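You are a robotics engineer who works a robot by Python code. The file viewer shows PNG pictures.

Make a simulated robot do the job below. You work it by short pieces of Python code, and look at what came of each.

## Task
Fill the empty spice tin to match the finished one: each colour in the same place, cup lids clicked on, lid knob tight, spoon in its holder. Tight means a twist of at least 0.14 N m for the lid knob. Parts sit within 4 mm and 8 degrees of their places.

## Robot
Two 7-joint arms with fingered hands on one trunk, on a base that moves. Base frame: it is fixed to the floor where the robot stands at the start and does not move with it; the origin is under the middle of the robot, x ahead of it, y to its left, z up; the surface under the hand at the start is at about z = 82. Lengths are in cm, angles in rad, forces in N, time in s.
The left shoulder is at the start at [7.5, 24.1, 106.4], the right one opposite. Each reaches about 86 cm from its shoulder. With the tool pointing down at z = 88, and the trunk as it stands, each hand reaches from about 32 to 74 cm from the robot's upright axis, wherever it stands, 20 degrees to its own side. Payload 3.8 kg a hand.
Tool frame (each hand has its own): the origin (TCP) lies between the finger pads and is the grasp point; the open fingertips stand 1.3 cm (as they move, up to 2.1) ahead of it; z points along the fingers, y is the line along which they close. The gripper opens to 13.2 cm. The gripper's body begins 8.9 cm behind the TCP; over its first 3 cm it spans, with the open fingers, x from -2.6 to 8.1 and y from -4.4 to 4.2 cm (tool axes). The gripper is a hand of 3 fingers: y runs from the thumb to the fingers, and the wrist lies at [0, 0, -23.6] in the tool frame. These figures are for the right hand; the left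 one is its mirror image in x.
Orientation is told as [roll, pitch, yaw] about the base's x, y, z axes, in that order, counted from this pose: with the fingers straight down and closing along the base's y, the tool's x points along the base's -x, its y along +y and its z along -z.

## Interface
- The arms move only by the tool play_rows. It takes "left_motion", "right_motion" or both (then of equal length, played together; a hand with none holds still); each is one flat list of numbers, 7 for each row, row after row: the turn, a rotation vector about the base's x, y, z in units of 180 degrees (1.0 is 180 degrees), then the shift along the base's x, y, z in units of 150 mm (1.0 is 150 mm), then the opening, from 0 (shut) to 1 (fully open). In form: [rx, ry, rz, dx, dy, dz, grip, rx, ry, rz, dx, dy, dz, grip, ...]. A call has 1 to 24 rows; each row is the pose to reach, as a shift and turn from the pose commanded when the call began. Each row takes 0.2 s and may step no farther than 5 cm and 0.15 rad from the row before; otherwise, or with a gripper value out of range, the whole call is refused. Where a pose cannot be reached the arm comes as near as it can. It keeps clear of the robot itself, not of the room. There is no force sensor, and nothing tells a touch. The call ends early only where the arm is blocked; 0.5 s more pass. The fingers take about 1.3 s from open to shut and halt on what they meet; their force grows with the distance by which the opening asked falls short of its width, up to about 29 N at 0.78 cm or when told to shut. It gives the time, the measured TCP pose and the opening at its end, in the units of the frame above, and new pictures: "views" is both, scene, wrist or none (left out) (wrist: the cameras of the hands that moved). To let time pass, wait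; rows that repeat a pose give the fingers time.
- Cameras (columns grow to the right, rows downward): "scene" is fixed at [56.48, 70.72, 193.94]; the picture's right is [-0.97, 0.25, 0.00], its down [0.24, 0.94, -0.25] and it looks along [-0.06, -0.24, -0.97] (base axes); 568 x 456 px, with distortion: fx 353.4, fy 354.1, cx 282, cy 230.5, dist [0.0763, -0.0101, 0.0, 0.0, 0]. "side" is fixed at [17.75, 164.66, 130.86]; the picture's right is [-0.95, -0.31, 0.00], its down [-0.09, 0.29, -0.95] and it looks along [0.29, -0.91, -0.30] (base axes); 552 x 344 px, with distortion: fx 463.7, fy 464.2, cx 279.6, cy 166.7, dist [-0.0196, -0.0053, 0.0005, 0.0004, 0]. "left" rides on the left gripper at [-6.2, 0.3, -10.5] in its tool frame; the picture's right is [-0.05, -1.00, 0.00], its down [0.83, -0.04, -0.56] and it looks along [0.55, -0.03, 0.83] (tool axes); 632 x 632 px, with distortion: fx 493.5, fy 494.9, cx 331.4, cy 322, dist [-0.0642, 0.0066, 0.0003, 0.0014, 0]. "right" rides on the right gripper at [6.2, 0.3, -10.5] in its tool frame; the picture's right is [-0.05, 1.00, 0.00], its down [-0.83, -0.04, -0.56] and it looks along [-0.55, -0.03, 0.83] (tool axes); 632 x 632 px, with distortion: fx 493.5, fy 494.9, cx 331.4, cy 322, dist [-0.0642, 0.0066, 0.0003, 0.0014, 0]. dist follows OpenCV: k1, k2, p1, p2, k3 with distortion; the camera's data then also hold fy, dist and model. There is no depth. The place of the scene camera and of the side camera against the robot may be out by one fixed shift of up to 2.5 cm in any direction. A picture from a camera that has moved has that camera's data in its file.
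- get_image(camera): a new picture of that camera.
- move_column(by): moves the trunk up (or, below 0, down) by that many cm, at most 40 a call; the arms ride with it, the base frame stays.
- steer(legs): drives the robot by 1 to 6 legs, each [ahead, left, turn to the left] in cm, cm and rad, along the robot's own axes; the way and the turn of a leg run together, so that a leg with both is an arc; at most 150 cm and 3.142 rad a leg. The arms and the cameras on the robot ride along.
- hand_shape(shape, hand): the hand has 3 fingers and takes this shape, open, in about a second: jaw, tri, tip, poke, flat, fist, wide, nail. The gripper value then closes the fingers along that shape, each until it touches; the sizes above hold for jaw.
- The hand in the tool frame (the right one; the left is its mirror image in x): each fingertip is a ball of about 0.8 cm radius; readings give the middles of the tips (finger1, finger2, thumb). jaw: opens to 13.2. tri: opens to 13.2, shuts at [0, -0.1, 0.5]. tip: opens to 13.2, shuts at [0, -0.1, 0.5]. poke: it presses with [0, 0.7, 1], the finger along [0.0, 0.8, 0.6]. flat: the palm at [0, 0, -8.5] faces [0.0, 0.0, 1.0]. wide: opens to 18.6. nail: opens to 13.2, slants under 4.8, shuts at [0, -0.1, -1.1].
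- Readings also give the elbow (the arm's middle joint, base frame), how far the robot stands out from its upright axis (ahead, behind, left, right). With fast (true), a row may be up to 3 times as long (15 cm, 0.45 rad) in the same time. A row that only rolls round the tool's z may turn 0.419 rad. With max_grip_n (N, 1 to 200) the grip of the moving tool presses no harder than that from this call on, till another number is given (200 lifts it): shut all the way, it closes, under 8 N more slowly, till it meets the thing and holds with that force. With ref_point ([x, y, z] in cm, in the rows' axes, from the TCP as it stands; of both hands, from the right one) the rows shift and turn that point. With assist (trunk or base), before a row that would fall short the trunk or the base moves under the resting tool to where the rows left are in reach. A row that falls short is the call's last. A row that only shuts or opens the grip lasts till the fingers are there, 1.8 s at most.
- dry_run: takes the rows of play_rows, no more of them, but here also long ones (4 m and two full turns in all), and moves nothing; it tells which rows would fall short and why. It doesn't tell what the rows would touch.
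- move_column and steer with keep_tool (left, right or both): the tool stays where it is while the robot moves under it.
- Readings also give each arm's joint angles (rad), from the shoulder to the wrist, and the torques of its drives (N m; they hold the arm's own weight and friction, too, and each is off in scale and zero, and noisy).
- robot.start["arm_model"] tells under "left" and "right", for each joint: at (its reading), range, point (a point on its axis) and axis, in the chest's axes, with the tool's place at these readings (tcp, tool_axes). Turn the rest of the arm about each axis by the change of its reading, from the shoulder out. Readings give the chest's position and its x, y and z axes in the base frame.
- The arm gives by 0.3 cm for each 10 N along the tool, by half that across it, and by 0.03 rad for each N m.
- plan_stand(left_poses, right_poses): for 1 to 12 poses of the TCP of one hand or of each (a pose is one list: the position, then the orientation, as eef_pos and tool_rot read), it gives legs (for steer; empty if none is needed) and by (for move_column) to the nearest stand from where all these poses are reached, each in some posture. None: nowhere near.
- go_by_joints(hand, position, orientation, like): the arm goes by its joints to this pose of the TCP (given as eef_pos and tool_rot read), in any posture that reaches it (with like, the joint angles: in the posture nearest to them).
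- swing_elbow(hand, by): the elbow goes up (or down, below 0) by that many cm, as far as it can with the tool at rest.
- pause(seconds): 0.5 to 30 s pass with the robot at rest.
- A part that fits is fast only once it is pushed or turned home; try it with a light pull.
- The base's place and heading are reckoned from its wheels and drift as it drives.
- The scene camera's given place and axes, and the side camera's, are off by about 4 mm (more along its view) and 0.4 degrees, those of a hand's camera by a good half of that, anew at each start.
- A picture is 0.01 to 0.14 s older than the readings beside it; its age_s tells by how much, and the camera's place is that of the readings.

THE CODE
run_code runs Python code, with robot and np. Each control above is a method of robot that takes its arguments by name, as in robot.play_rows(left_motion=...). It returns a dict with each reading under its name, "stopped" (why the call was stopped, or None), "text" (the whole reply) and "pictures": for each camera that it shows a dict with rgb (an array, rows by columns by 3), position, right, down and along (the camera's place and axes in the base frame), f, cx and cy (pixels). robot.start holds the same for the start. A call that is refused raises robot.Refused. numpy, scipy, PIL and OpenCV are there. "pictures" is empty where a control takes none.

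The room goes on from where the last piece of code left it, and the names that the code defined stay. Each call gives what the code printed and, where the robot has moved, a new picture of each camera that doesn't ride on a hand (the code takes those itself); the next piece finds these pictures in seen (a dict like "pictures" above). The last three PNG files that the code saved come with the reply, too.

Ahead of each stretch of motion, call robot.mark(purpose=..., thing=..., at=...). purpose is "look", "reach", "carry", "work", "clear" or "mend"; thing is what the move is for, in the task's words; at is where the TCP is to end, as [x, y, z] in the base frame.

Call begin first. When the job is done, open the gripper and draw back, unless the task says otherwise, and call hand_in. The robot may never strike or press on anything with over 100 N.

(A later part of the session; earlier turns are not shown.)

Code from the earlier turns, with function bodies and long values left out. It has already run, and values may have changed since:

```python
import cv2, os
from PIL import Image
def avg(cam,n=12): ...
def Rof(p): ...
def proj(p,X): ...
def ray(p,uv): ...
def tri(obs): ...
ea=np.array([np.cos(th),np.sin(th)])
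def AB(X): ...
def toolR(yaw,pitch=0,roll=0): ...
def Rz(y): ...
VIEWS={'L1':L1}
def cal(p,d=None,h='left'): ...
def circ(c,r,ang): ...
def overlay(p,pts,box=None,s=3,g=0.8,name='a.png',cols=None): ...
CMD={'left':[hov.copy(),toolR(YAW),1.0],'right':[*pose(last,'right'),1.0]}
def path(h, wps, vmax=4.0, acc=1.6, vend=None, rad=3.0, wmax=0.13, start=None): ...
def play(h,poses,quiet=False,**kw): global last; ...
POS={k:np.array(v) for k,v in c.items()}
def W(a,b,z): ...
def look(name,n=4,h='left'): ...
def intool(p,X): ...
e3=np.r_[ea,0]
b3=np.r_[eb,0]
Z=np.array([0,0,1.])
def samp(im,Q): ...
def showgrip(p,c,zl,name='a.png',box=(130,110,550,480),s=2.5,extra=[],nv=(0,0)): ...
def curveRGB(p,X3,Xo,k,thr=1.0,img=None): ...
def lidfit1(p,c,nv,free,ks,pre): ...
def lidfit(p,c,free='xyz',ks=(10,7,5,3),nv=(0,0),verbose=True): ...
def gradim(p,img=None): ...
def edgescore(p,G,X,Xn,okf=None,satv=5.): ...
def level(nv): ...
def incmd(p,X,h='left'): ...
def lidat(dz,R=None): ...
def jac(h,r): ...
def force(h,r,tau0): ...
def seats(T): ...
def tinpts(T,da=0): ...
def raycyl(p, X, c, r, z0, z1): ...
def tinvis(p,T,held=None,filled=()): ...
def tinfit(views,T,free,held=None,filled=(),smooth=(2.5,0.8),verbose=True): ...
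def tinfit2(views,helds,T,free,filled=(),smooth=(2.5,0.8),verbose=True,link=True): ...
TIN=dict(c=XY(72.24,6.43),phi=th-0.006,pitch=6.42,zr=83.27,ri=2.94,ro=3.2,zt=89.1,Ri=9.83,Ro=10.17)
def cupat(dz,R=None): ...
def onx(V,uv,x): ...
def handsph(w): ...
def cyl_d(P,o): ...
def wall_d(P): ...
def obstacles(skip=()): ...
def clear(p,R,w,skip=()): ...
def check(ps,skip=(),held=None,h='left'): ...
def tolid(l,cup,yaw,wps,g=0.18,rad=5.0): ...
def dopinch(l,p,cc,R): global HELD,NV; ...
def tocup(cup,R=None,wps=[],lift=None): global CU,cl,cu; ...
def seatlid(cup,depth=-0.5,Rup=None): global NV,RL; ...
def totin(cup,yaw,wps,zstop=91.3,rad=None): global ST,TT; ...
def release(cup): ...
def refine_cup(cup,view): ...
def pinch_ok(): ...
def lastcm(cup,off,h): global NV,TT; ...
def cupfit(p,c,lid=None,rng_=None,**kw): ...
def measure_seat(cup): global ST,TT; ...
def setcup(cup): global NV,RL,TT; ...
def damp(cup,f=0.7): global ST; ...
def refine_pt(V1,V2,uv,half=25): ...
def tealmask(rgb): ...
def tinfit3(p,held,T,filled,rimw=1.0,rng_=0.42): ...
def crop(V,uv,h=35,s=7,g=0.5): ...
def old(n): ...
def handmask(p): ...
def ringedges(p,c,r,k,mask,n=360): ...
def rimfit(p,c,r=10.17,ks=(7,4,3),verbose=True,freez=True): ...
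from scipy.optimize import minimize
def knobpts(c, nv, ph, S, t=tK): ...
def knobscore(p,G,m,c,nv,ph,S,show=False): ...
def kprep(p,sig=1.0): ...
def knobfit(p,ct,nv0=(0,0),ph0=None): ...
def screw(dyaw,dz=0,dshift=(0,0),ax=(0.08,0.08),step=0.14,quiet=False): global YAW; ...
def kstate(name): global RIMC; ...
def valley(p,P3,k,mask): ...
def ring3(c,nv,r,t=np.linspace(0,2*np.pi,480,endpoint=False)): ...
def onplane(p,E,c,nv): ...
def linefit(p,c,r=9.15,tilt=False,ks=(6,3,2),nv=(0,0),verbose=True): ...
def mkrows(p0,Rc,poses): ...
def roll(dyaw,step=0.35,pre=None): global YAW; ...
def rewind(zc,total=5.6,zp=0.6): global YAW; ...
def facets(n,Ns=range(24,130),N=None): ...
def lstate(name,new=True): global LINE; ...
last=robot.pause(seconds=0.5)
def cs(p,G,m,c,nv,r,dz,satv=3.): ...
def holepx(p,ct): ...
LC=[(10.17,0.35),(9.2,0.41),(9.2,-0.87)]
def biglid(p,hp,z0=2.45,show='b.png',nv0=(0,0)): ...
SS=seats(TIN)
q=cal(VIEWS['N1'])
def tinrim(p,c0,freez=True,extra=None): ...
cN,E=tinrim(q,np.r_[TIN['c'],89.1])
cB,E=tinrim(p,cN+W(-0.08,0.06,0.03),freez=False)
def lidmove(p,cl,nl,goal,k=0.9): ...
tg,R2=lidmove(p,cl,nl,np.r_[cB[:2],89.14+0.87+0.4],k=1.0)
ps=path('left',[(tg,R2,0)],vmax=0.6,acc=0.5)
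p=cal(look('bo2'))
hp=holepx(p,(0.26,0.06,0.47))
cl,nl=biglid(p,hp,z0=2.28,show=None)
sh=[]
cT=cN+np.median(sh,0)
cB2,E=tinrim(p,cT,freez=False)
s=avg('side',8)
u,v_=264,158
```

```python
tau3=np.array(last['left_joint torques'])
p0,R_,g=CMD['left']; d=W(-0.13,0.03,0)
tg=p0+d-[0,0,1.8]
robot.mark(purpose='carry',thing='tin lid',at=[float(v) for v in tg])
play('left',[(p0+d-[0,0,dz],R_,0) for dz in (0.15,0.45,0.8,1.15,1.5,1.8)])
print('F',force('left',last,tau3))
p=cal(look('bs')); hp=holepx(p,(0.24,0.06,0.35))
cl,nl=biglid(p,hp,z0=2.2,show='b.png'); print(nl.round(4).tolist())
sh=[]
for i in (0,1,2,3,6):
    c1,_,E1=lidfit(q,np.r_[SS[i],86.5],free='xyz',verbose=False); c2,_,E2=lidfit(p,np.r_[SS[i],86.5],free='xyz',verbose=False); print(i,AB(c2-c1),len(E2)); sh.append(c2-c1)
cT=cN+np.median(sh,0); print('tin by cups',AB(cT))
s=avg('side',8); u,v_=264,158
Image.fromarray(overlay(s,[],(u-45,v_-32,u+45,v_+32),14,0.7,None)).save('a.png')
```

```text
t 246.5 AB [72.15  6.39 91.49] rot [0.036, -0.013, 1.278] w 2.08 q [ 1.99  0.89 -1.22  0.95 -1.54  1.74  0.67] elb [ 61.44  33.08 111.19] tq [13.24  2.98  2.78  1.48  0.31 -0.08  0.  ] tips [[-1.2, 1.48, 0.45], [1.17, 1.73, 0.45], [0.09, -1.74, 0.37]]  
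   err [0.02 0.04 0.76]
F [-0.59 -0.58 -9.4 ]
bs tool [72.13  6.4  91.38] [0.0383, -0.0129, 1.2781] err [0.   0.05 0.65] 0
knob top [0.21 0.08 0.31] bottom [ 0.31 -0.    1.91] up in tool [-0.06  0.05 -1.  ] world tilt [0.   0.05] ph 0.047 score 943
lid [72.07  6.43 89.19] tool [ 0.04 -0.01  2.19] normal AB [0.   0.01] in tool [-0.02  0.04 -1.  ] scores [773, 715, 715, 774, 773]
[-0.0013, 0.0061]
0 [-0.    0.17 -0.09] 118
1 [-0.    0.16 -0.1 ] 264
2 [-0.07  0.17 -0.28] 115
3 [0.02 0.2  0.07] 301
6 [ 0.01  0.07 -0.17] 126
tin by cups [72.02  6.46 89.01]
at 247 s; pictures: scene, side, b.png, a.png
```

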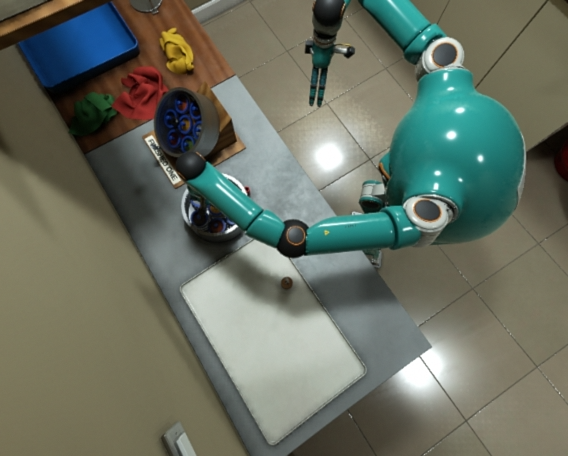

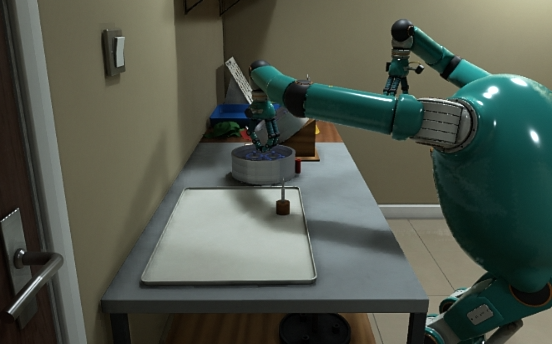

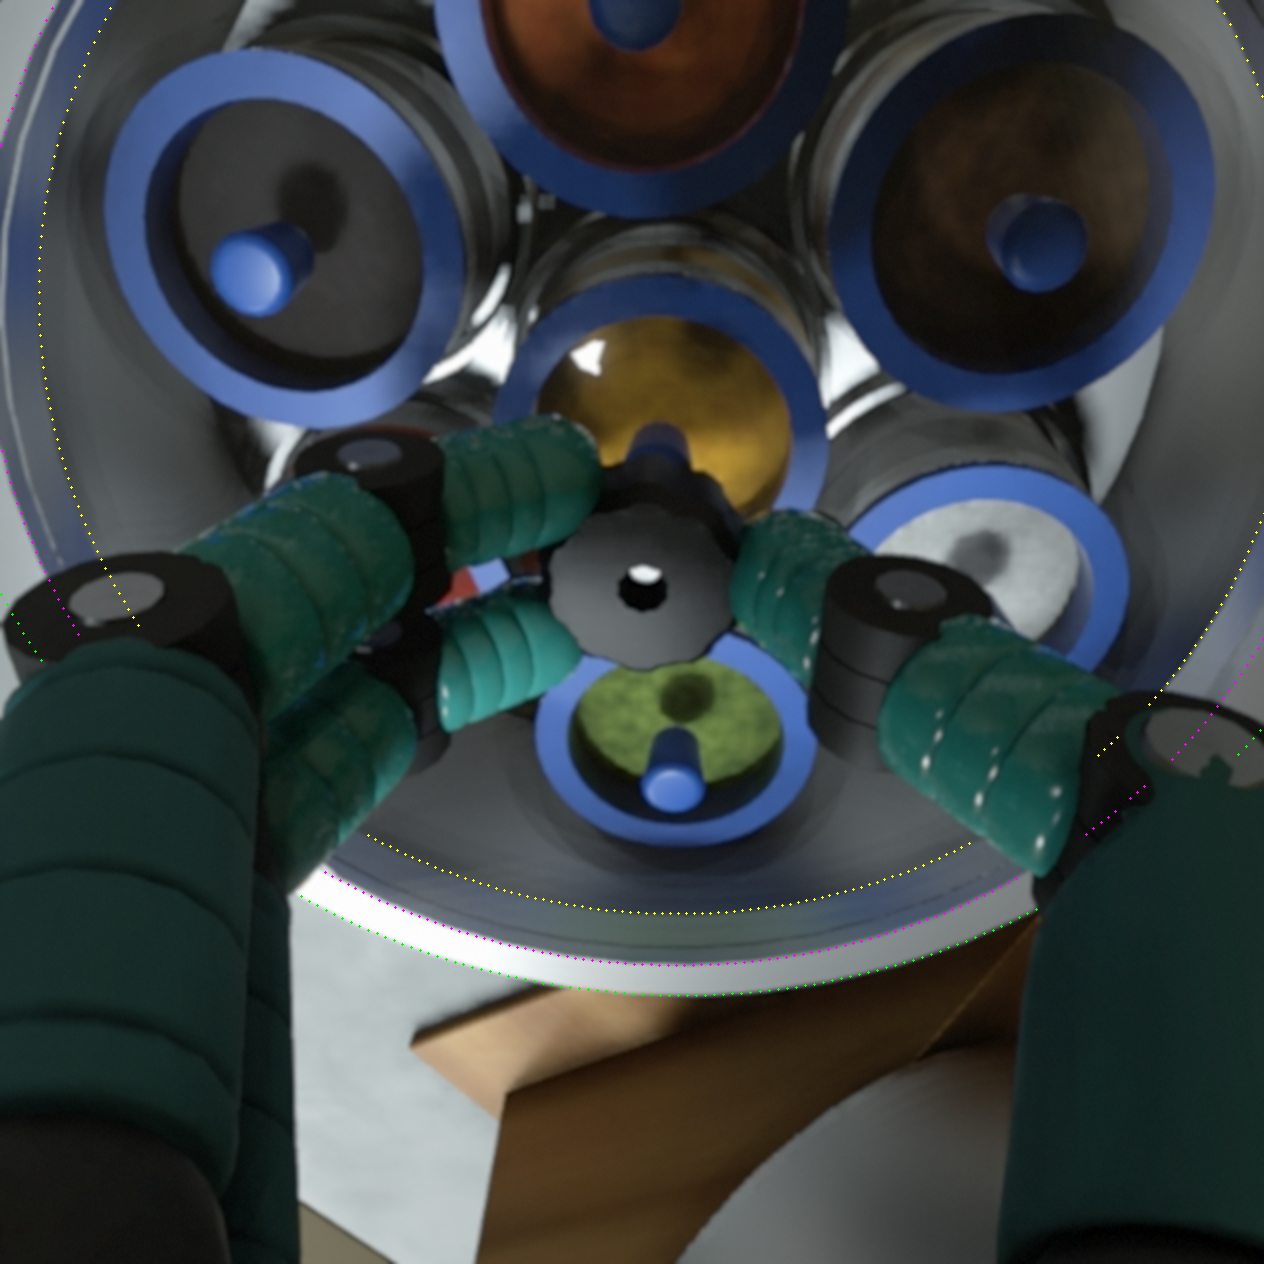

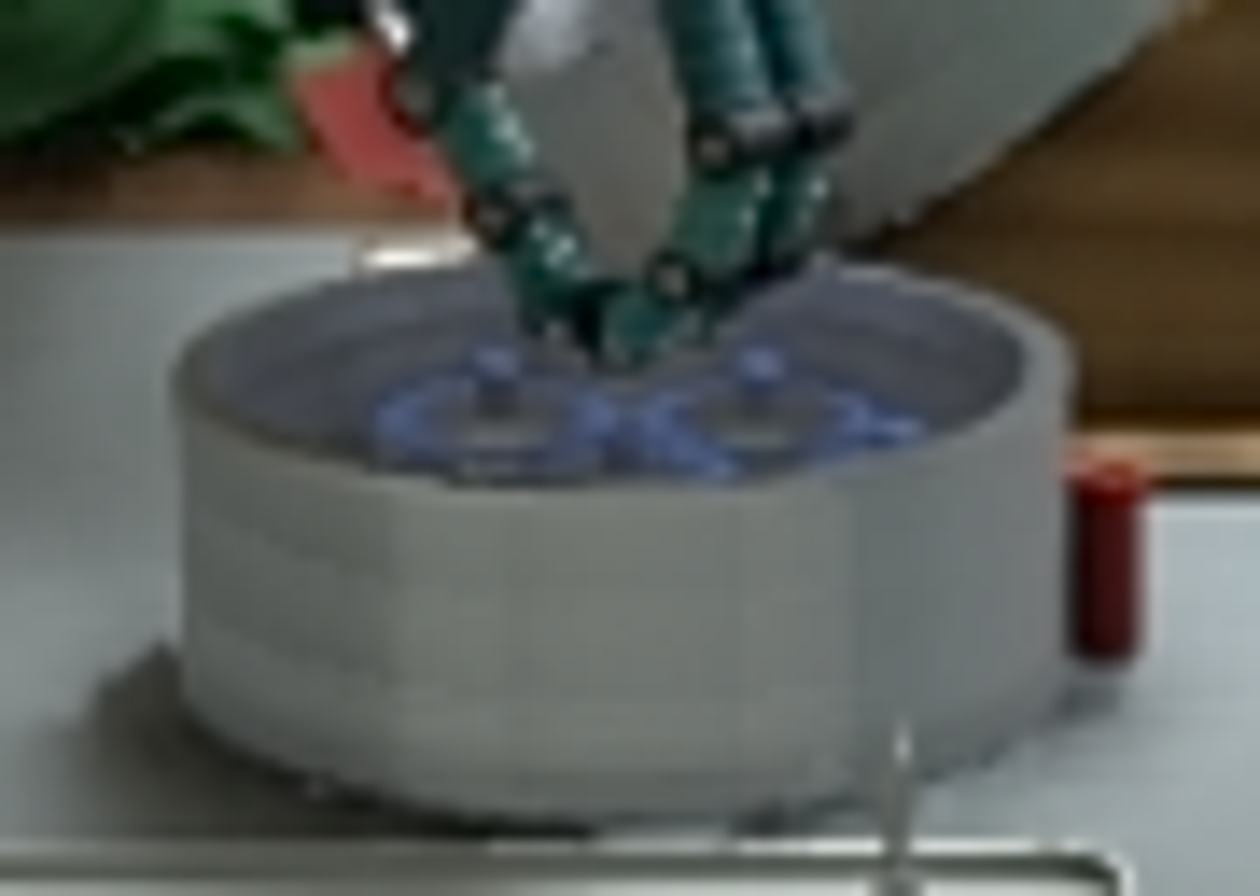

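```python
ims=[]
for n,c0 in [('M2',W(82.55,32.3,83.1)),('greeno',W(82.5,32.2,83.1))]:
    g_=cal(VIEWS[n]); G=gradim(g_,g_['rgb'].astype(float)); m=cv2.dilate(tealmask(g_['rgb']).astype(np.uint8),np.ones((7,7),np.uint8))>0
    sc=lambda v:sum(cs(g_,G,m,v,(0,0),r,dz)[0] for r,dz in LC[:2])
    gr=sorted([(-sc(c0+np.array([a_,b_,z_])),a_,b_,z_) for a_ in np.arange(-.3,.31,.1) for b_ in np.arange(-.3,.31,.1) for z_ in (-.2,-.1,0,.1,.2)])
    x0=c0+np.array(gr[0][1:]); s_=minimize(lambda v:-sc(v),x0,method='Nelder-Mead',options=dict(initial_simplex=x0+np.vstack([np.zeros(3),np.eye(3)*.04]),xatol=1e-3,fatol=0.05)); c=s_.x; print(n,AB(c))
    dirn=g_['position']-c; dirn[2]=0; dirn/=np.linalg.norm(dirn); uv=proj(g_,c+dirn*10)
    t_=np.arctan2(dirn[1],dirn[0])+np.linspace(-0.5,0.5,60)
    pts=[proj(g_,circ(c+[0,0,dz],r,t_)) for r,dz in [(10.17,0.35),(10.17,0.05),(10.17,-0.15),(9.75,-0.87)]]
    ims.append(overlay(g_,pts,(uv[0]-70,uv[1]-35,uv[0]+70,uv[1]+25),9,0.6,None)[:540,:1260])
Image.fromarray(np.vstack([im[:530,:1250] for im in ims])).save('a.png')
overlay(cal(VIEWS['L19']),[],(200,470,480,632),4.5,0.6,'b.png');
```

```text
M2 [82.69 32.57 83.16]
greeno [82.71 32.46 83.08]
at 247 s; pictures: a.png, b.png
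```

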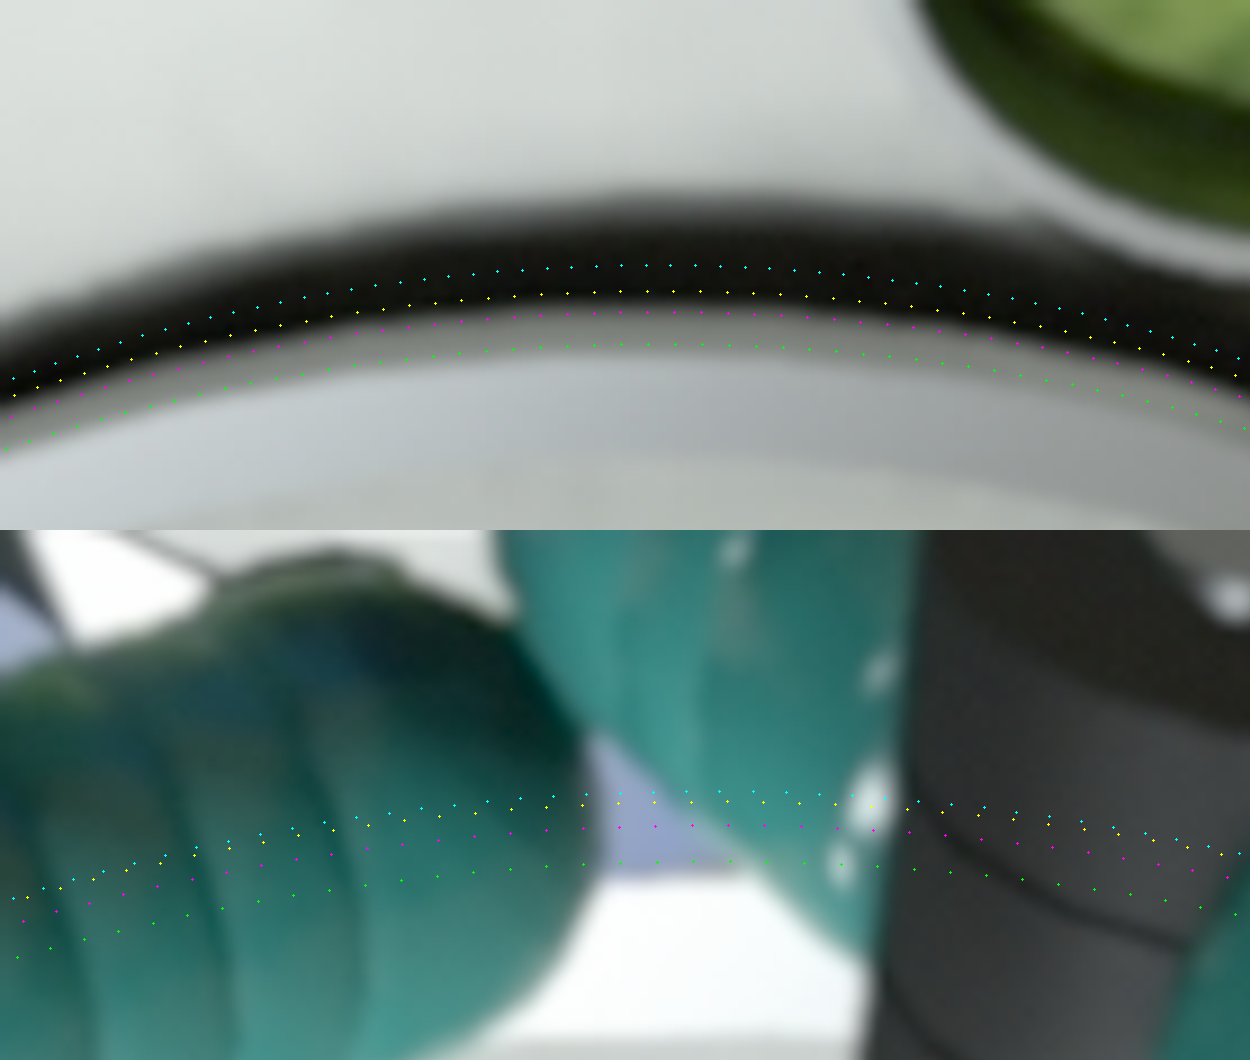

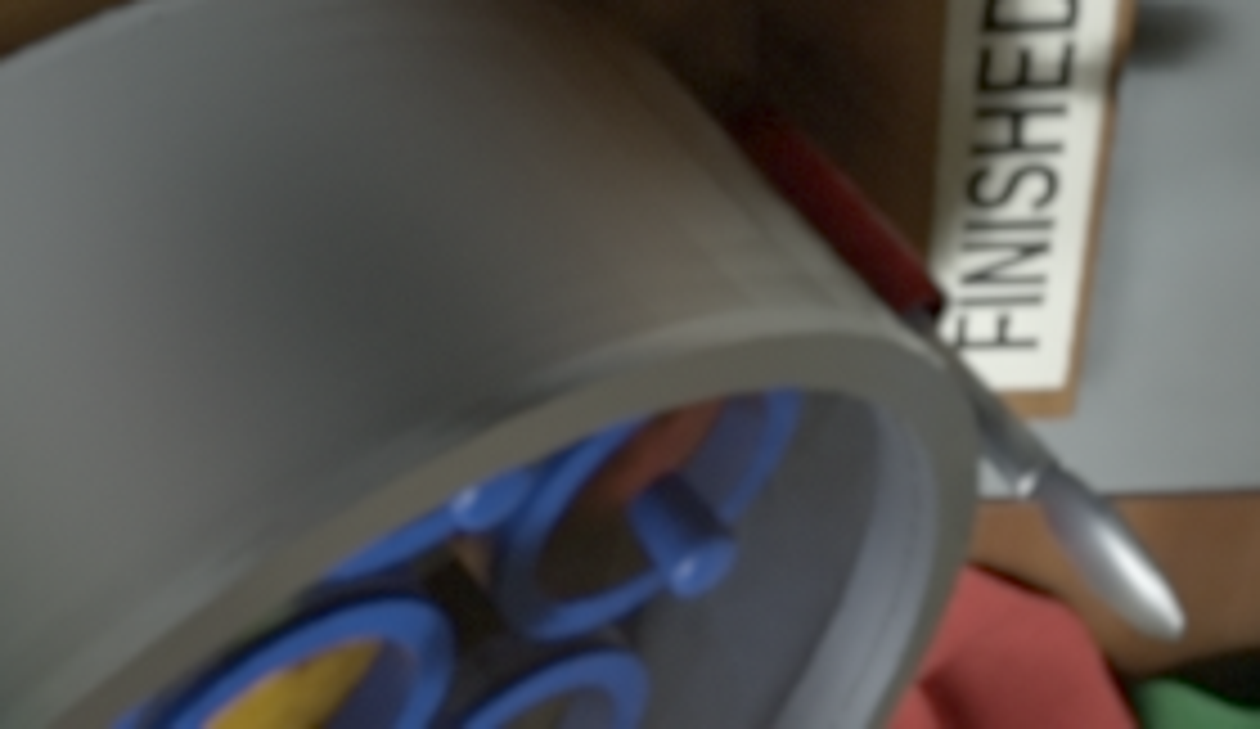

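```python
SP=np.r_[POS['spoon'][:2],88.5]
ims=[]
def vw(n): 
    keys=list(VIEWS); return old(n) if keys.index(n)<keys.index('M1') else cal(VIEWS[n])
for n in VIEWS:
    g_=vw(n); P=np.array([SP-[0,0,4],SP,SP+[0,0,3.5]]); Y=(P-g_['position'])@Rof(g_).T; uv=proj(g_,P)
    ok=(Y[:,2]>0)&(abs(Y[:,0]/Y[:,2])<0.8)&(abs(Y[:,1]/Y[:,2])<0.8)&(uv.min(1)>3)&(uv.max(1)<629)
    if ok[1:].any():
        tm=tealmask(g_['rgb']); vis=[bool(o and not tm[int(u[1]),int(u[0])] and g_['rgb'][int(u[1]),int(u[0])].max()>45) for o,u in zip(ok,uv)]
        print(n,uv.round(0).tolist(),vis,AB(g_['position']),Y[1,2].round(1))
        if any(vis[1:]):
            h=int(7*494/Y[1,2]); u,v_=uv[1]
            im=overlay(g_,[],(u-h,v_-h,u+h,v_+h),2,0.7,None); im=cv2.resize(im,(400,400),interpolation=cv2.INTER_CUBIC); cv2.putText(im,n,(5,20),0,0.7,(255,0,0),2); ims.append(im)
while len(ims)%4: ims.append(np.zeros_like(ims[0]))
Image.fromarray(np.vstack([np.hstack(ims[i:i+4]) for i in range(0,len(ims),4)])).save('a.png')
```

```text
L1 [[496.0, 43.0], [515.0, 49.0], [535.0, 55.0]] [False, True, True] [ 72.83  47.73 122.26] 29.4
L2 [[391.0, 219.0], [398.0, 247.0], [406.0, 277.0]] [False, True, True] [ 73.64  48.39 113.8 ] 27.7
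L3 [[289.0, 20.0], [281.0, 24.0], [271.0, 29.0]] [False, True, True] [ 68.33  38.87 109.45] 17.8
L11 [[327.0, 4.0], [324.0, 6.0], [320.0, 9.0]] [True, True, True] [ 66.59  38.27 100.62] 10.1
L15 [[326.0, 31.0], [323.0, 41.0], [318.0, 58.0]] [True, True, True] [ 66.66  38.94 100.57] 10.5
L16 [[322.0, 36.0], [308.0, 28.0], [284.0, 14.0]] [False, True, True] [67.3  37.59 99.33] 9.3
L17 [[316.0, 39.0], [302.0, 33.0], [275.0, 21.0]] [True, True, True] [67.34 37.7  99.1 ] 9.1
L18 [[318.0, 37.0], [303.0, 30.0], [277.0, 18.0]] [False, True, True] [67.45 37.61 99.63] 9.6
orangeo [[473.0, 546.0], [491.0, 617.0], [510.0, 694.0]] [True, False, False] [ 67.43  65.68 100.46] 24.6
whiteo [[137.0, 468.0], [109.0, 542.0], [77.0, 625.0]] [False, False, False] [ 72.88  58.89 100.39] 20.8
whitep [[129.0, 486.0], [93.0, 565.0], [52.0, 653.0]] [False, False, False] [73.97 59.32 98.56] 20.1
whiteu [[131.0, 477.0], [99.0, 552.0], [62.0, 637.0]] [False, False, False] [73.68 59.4  99.57] 20.7
l6h [[153.0, 519.0], [120.0, 622.0], [81.0, 748.0]] [False, False, False] [78.85 51.89 96.18] 15.9
browno [[436.0, 350.0], [457.0, 422.0], [482.0, 512.0]] [False, True, True] [ 68.93  50.66 100.41] 16.6
brownp [[440.0, 385.0], [459.0, 471.0], [483.0, 582.0]] [False, True, True] [69.47 50.31 98.57] 14.9
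brownu [[434.0, 369.0], [452.0, 448.0], [475.0, 549.0]] [False, True, True] [69.5  50.36 99.36] 15.7
M1 [[80.0, 469.0], [52.0, 524.0], [23.0, 584.0]] [False, False, False] [ 83.44  62.17 104.61] 27.2
M2 [[80.0, 469.0], [52.0, 525.0], [22.0, 584.0]] [False, False, False] [ 83.49  62.15 104.57] 27.2
redo [[585.0, 406.0], [628.0, 478.0], [678.0, 564.0]] [False, False, False] [ 70.2   56.63 100.47] 18.3
at 247 s; pictures: a.png
```

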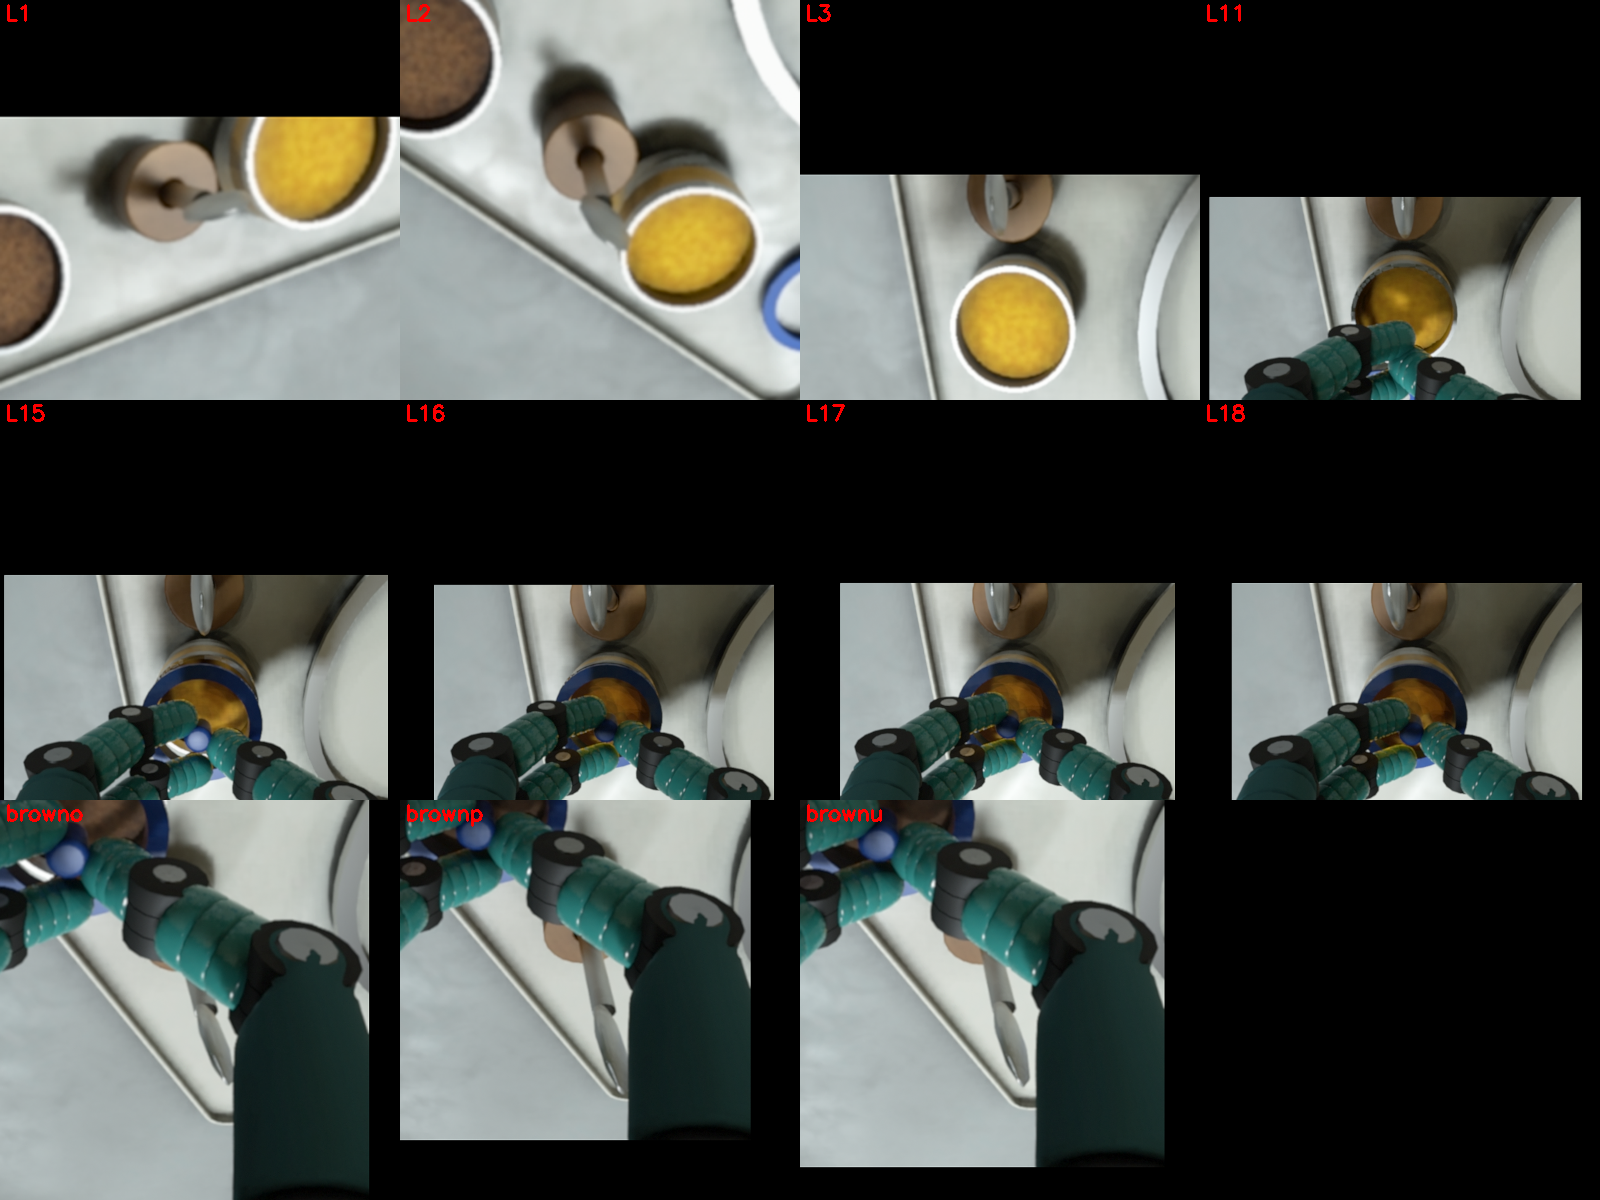

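```python
a=overlay(vw('brownu'),[],(410,360,510,600),5,0.7,None)
b=overlay(vw('L2'),[],(360,180,460,310),5,0.7,None); c=overlay(vw('L15'),[],(273,0,373,110),5,0.7,None)
d=overlay(vw('L1'),[],(455,5,555,85),5,0.7,None); e=overlay(vw('L16'),[],(255,0,355,80),5,0.7,None); f=overlay(vw('L3'),[],(245,0,345,80),5,0.7,None)
Image.fromarray(np.hstack([a,np.vstack([b,c]),np.vstack([d,e,f])])).save('a.png')
Image.fromarray(overlay(s,[],(262,165,304,225),18,0.7,None)).save('b.png')
# holder views
HC=np.r_[TIN['c']-11*ea,87.6]; ims=[]
for n in VIEWS:
    g_=vw(n); Y=(HC-g_['position'])@Rof(g_).T; uv=proj(g_,HC)
    if Y[2]>0 and abs(Y[0]/Y[2])<0.8 and abs(Y[1]/Y[2])<0.8 and uv.min()>3 and uv.max()<629:
        u,v_=uv.astype(int); pt=g_['rgb'][max(v_-25,0):v_+25,max(u-25,0):u+25].astype(float); red=((pt[...,0]>1.8*pt[...,1])&(pt[...,0]>70)).sum()
        if red>60:
            im,o=crop(g_,uv,h=30,s=5,g=0.7); im=im.copy(); cv2.putText(im,n,(5,20),0,0.7,(0,0,255),2); ims.append(im); print(n,o,AB(g_['position']),red)
while len(ims)%5: ims.append(np.zeros_like(ims[0]))
Image.fromarray(np.vstack([np.hstack(ims[i:i+5]) for i in range(0,len(ims),5)])).save('c.png')
```

```text
L3 (221, 493) [ 68.33  38.87 109.45] 238
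L19 (29, 162) [ 72.68  12.58 107.36] 254
greent (41, 203) [ 72.79   4.22 104.11] 94
redr (321, 311) [ 70.95   3.96 101.78] 102
N1 (161, 323) [ 74.37  19.68 109.6 ] 117
at 247 s; pictures: a.png, b.png, c.png
```

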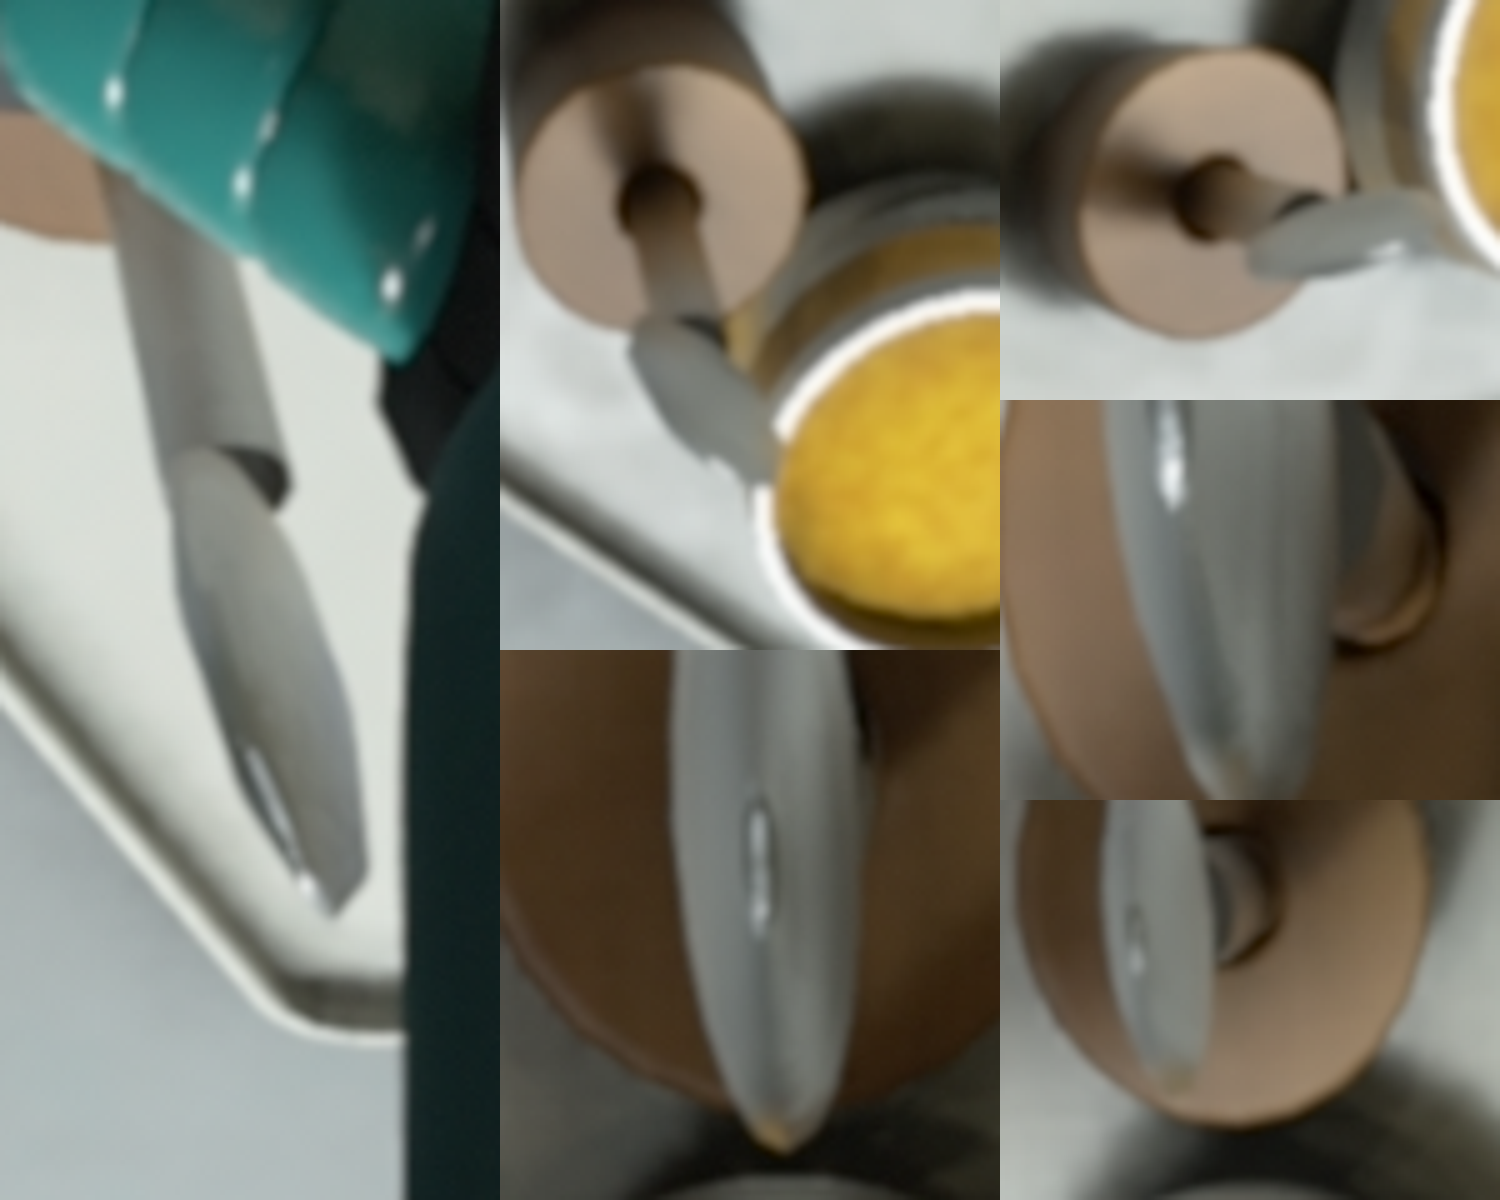

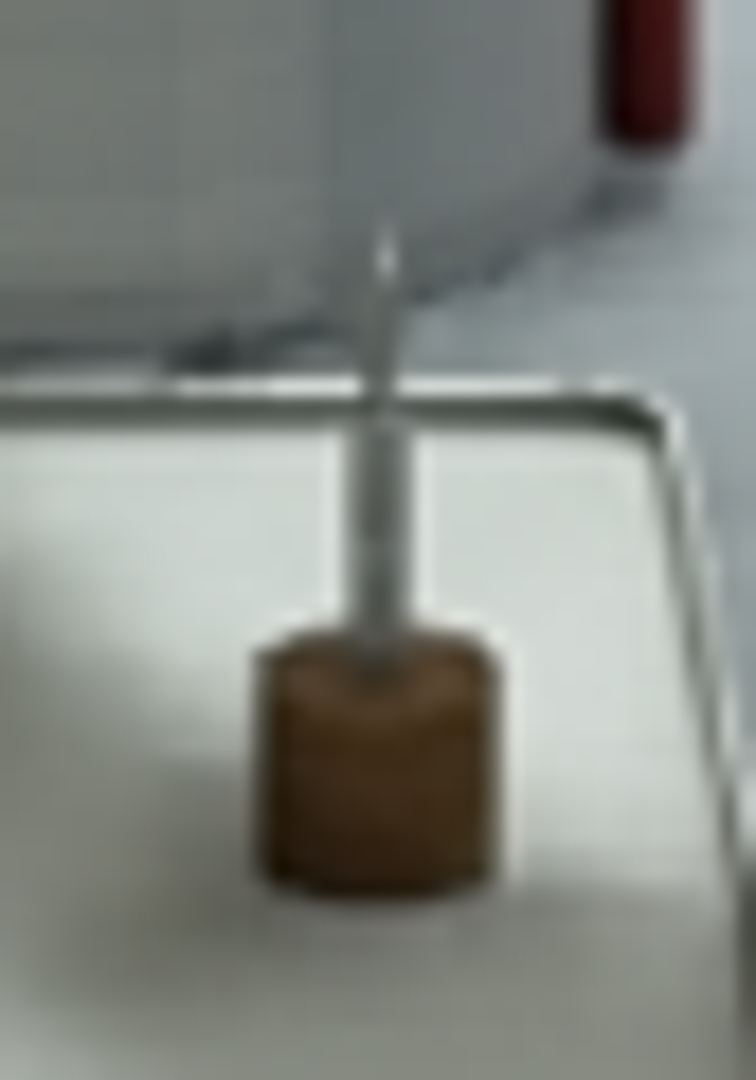

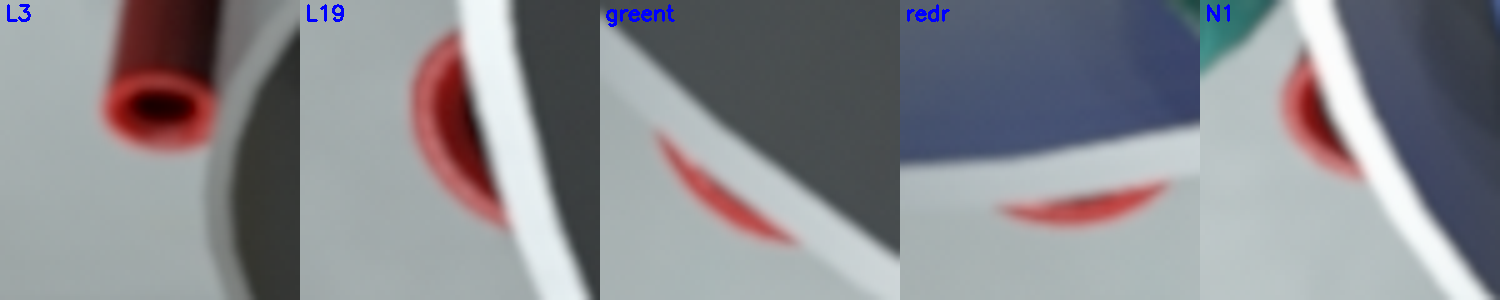

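```python
HT,r=tri([(vw('brownu'),(455.2,456.6)),(vw('L2'),(395.6,248.6)),(vw('L1'),(516.6,49))]); print('handle top',AB(HT),r)
BT,r=tri([(vw('L2'),(391.6,219.6-0.5+20-20)),(vw('L1'),(497.0,39.2))]); 
BT,r=tri([(vw('L2'),(360+162/5-.4,180+198/5-.4)),(vw('L1'),(455+212/5-.4,5+195/5-.4))]); print('block top',AB(BT),r)
def ell_sil(p,c,Rm,ax,n=80):
    A=Rm*np.asarray(ax); o=np.linalg.solve(A,p['position']-c); d=np.linalg.norm(o); u=o/d
    e1=np.cross(u,[0.3,0.5,0.8]); e1/=np.linalg.norm(e1); e2=np.cross(u,e1); 
    f=lambda t:c+(u/d+np.sqrt(1-1/d**2)*(np.cos(t)[:,None]*e1+np.sin(t)[:,None]*e2))@A.T
    t=np.linspace(0,2*np.pi,n,endpoint=False); return f(t),f(t+1e-3)
def cyl_sil(p,c,ax,r,s0,s1,n=40):
    v=p['position']-c; v-=ax*(v@ax); d=np.linalg.norm(v); v/=d; w=np.cross(ax,v); s=np.linspace(s0,s1,n)[:,None]
    X_=np.vstack([c+ax*s+r*(v*r/d+sg*w*np.sqrt(1-r*r/d/d)) for sg in (1,-1)]); return X_,X_+ax*1e-2
def spoonR(yaw,ta,tb):
    z=e3*ta+b3*tb+Z; z/=np.linalg.norm(z); x=np.array([np.cos(yaw),np.sin(yaw),0]); x-=z*(x@z); x/=np.linalg.norm(x); return np.stack([x,np.cross(z,x),z],1)
NS=['brownu','brownp','browno','L2','L1','L15','L16','L3']
PV={n:vw(n) for n in NS}; GV={n:gradim(PV[n],255*(PV[n]['rgb']/255.)**0.7) for n in NS}
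MV={n:cv2.dilate(tealmask(PV[n]['rgb']).astype(np.uint8),np.ones((5,5),np.uint8))>0 for n in NS}
def spsc(n,c,Rm,ax,pts=False):
    p=PV[n]; X1,X1n=ell_sil(p,c,Rm,ax); tot=0; out=[]
    L=[(X1,X1n)]
    if n[0]=='b' or n in('L1','L2'): L.append(cyl_sil(p,c,Rm[:,2],0.39,-5,-ax[2]-0.2,20))
    for X_,Xn in L:
        uv=proj(p,X_); ok=~MV[n][np.clip(uv[:,1].astype(int),0,631),np.clip(uv[:,0].astype(int),0,631)]; tot+=(edgescore(p,GV[n],X_,Xn,satv=2.)*ok).sum(); out.append(uv[ok])
    return out if pts else tot
def best_shift(n,c,Rm,ax,rng=0.2,st=0.04):
    p=PV[n]; best=(-1,None)
    for du in np.arange(-rng,rng+.001,st):
        for dv in np.arange(-rng,rng+.001,st):
            d=p['right']*du+p['down']*dv; s_=spsc(n,c+d,Rm,ax)
            if s_>best[0]: best=(s_,d)
    return best
c0=HT+[0,0,1.5]; ax0=np.array([0.32,1.1,1.6]); Rm=spoonR(0.325,0,0)
SH={n:best_shift(n,c0,Rm,ax0,0.28)[1] for n in NS}
v=np.r_[c0,0.325,0,0,ax0]
for it in range(3):
    f=lambda v:-sum(spsc(n,v[:3]+SH[n],spoonR(*v[3:6]),v[6:9]) for n in NS)
    s_=minimize(f,v,method='Nelder-Mead',options=dict(initial_simplex=v+np.vstack([np.zeros(9),np.diag([.03,.03,.1,.05,.01,.01,.02,.06,.1])]),maxfev=900,xatol=1e-3,fatol=0.1)); v=s_.x
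    for n in NS: SH[n]=SH[n]+best_shift(n,v[:3]+SH[n],spoonR(*v[3:6]),v[6:9],0.06,0.02)[1]
    print(AB(v[:3]),v[3:].round(3).tolist(),round(s_.fun))
for n in NS: print(n,AB(SH[n]))
VS=v.copy()
def ov(n,box): return overlay(PV[n],spsc(n,v[:3]+SH[n],spoonR(*v[3:6]),v[6:9],True),box,5,0.7,None)
Image.fromarray(np.hstack([ov('brownu',(410,360,510,600)),np.vstack([ov('L2',(360,180,460,310)),ov('L15',(273,0,373,110))]),np.vstack([ov('L1',(455,5,555,85)),ov('L16',(255,0,355,80)),ov('L3',(245,0,345,80))])])).save('a.png')
```

```text
handle top [66.4  38.27 88.97] [array([-1.4,  0.3]), array([2. , 0.3]), array([-1.4,  0.8])]
block top [66.32 38.02 84.24] [array([-0.4,  0.1]), array([ 0.2, -0.4])]
[66.39 38.26 90.43] [0.316, 0.01, 0.016, 0.325, 1.065, 1.554] -1390
[66.39 38.26 90.43] [0.316, 0.01, 0.016, 0.324, 1.058, 1.551] -1421
[66.39 38.26 90.43] [0.316, 0.01, 0.016, 0.324, 1.057, 1.554] -1424
brownu [ 0.04 -0.01 -0.01]
brownp [ 0.03 -0.04  0.01]
browno [ 0.04  0.07 -0.06]
L2 [ 0.01 -0.02 -0.  ]
L1 [ 0.   -0.04 -0.01]
L15 [ 0.08  0.08 -0.06]
L16 [ 0.04  0.02 -0.01]
L3 [ 0.04 -0.08  0.06]
at 247 s; pictures: a.png
```

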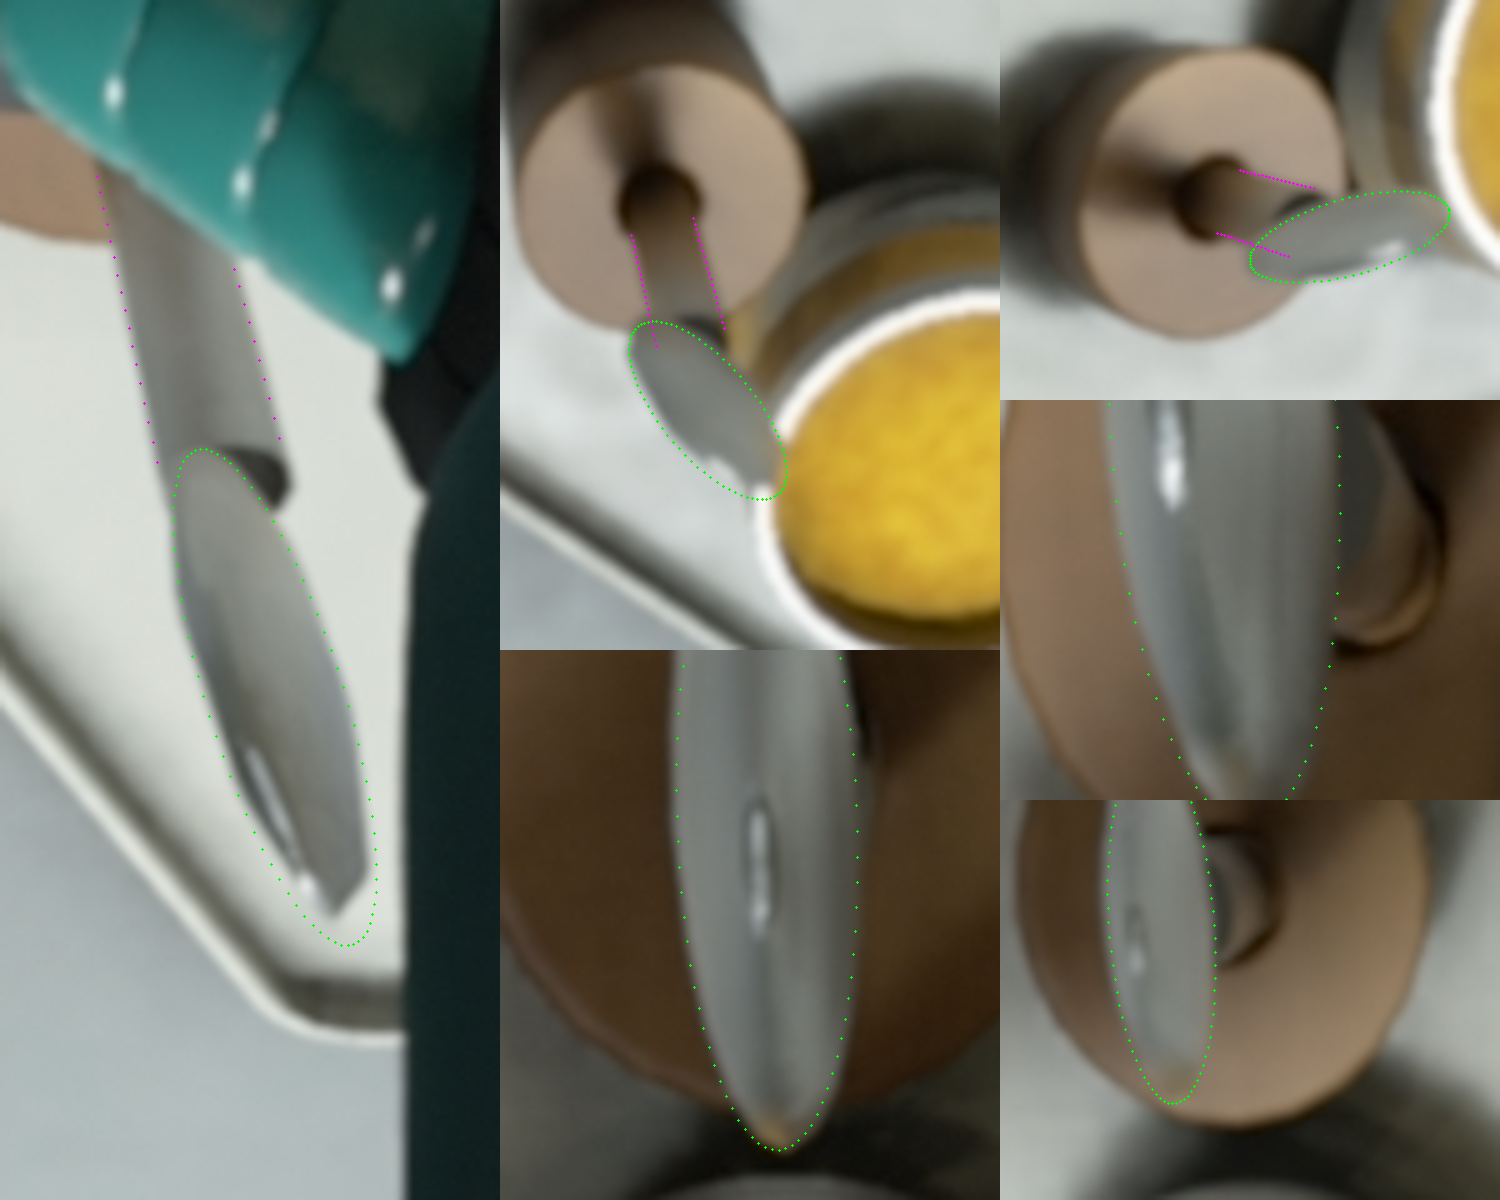

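```python
BW=W(66.42,38.25,90.35); YS=0.316+np.pi/2; Rsp=toolR(YS)
p0,R_,g=CMD['left']; p1=p0+[0,0,0.55]
robot.mark(purpose='clear',thing='tin lid',at=[float(v) for v in p1+[0,0,4]])
ts=BW-Rsp@np.array([0.1,-0.1,0]); ts[2]=91.35
ps0=[(p1,R_,0.0),(p1,R_,0.32)]
ps=path('left',[(p1+[0,0,6.0],toolR(1.32),0.3),(ts+[0,0,6.0],Rsp,0.26),(ts,Rsp,0.26)],vmax=3.8,acc=1.3,rad=[4,4],start=ps0[-1])
for q_ in ps: print(AB(q_[0]),end=' ')
check(ps0+ps,skip=('spoon',))
play('left',ps0+ps[:2],quiet=True) if False else None
```

```text
[72.13  6.35 92.32] [72.11  6.49 94.64] [71.68  8.82 97.11] [71.15 11.74 97.29] [70.48 15.47 97.3 ] [69.8  19.19 97.31] [69.12 22.92 97.32] [68.45 26.64 97.32] [67.77 30.37 97.33] [67.09 34.1  97.34] [66.58 36.92 96.71] [66.33 38.33 93.94] [66.32 38.35 92.  ] [66.32 38.35 91.35] rows 16 clearance (1.52, 's0', 0) every row is in reach
at 247 s; pictures: scene, side
```

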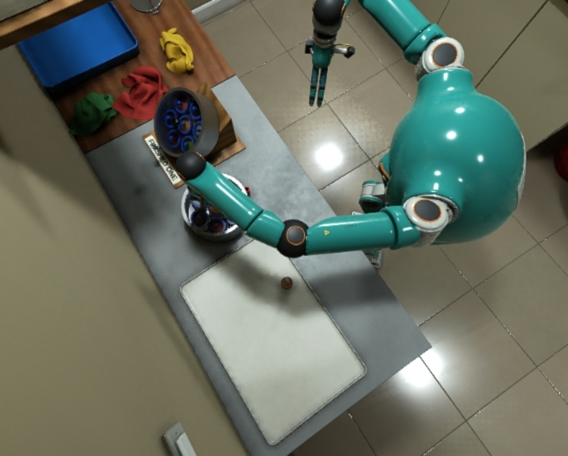

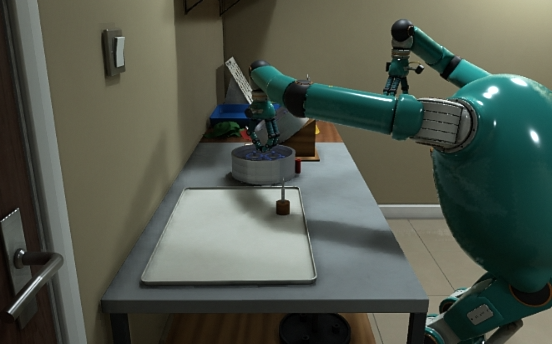

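```python
robot.mark(purpose='clear',thing='tin lid',at=[float(v) for v in p1+[0,0,2.8]])
play('left',ps0+[(p1+[0,0,1.0],R_,0.32),(p1+[0,0,2.8],R_,0.32)],quiet=True)
ps=path('left',[(p1+[0,0,6.0],toolR(1.32),0.3),(ts+[0,0,6.0],Rsp,0.26),(ts,Rsp,0.26)],vmax=3.8,acc=1.5,rad=[2.8,4])
check(ps,skip=('spoon',))
robot.mark(purpose='reach',thing='spoon',at=[float(v) for v in ts])
play('left',ps)
p=cal(look('sh')); PV['sh']=p; GV['sh']=gradim(p,255*(p['rgb']/255.)**0.7); MV['sh']=cv2.dilate(tealmask(p['rgb']).astype(np.uint8),np.ones((5,5),np.uint8))>0
AXS=np.array([0.32,1.06,1.5]); Rb=spoonR(0.316,0.01,0.016)
X1,_=ell_sil(p,BW,Rb,AXS); X2,_=cyl_sil(p,BW,Rb[:,2],0.38,-5.2,-1.45)
overlay(p,[proj(p,X1),proj(p,X2)],(180,110,480,410),4,0.7,'a.png'); overlay(p,[],None,2,0.7,'b.png');
```

```text
rows 13 clearance (5.46, 's0', 0) every row is in reach
t 251.3 AB [66.2  38.31 91.57] rot [0.005, 0.0, 1.881] w 3.39 q [ 1.7   2.02 -1.19  2.1  -1.26  1.46  1.28] elb [ 55.62  66.07 117.27] tq [ 5.16  3.84  5.32 -0.46  0.03  0.03  0.09] tips [[-1.18, 2.44, 0.52], [1.26, 2.61, 0.53], [-0.03, -2.67, 0.39]]  
   err [-0.12 -0.04  0.22]
sh tool [66.21 38.25 91.49] [0.0047, -0.0004, 1.8808] err [-0.11 -0.1   0.14] 0
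at 251 s; pictures: scene, side, a.png, b.png
```

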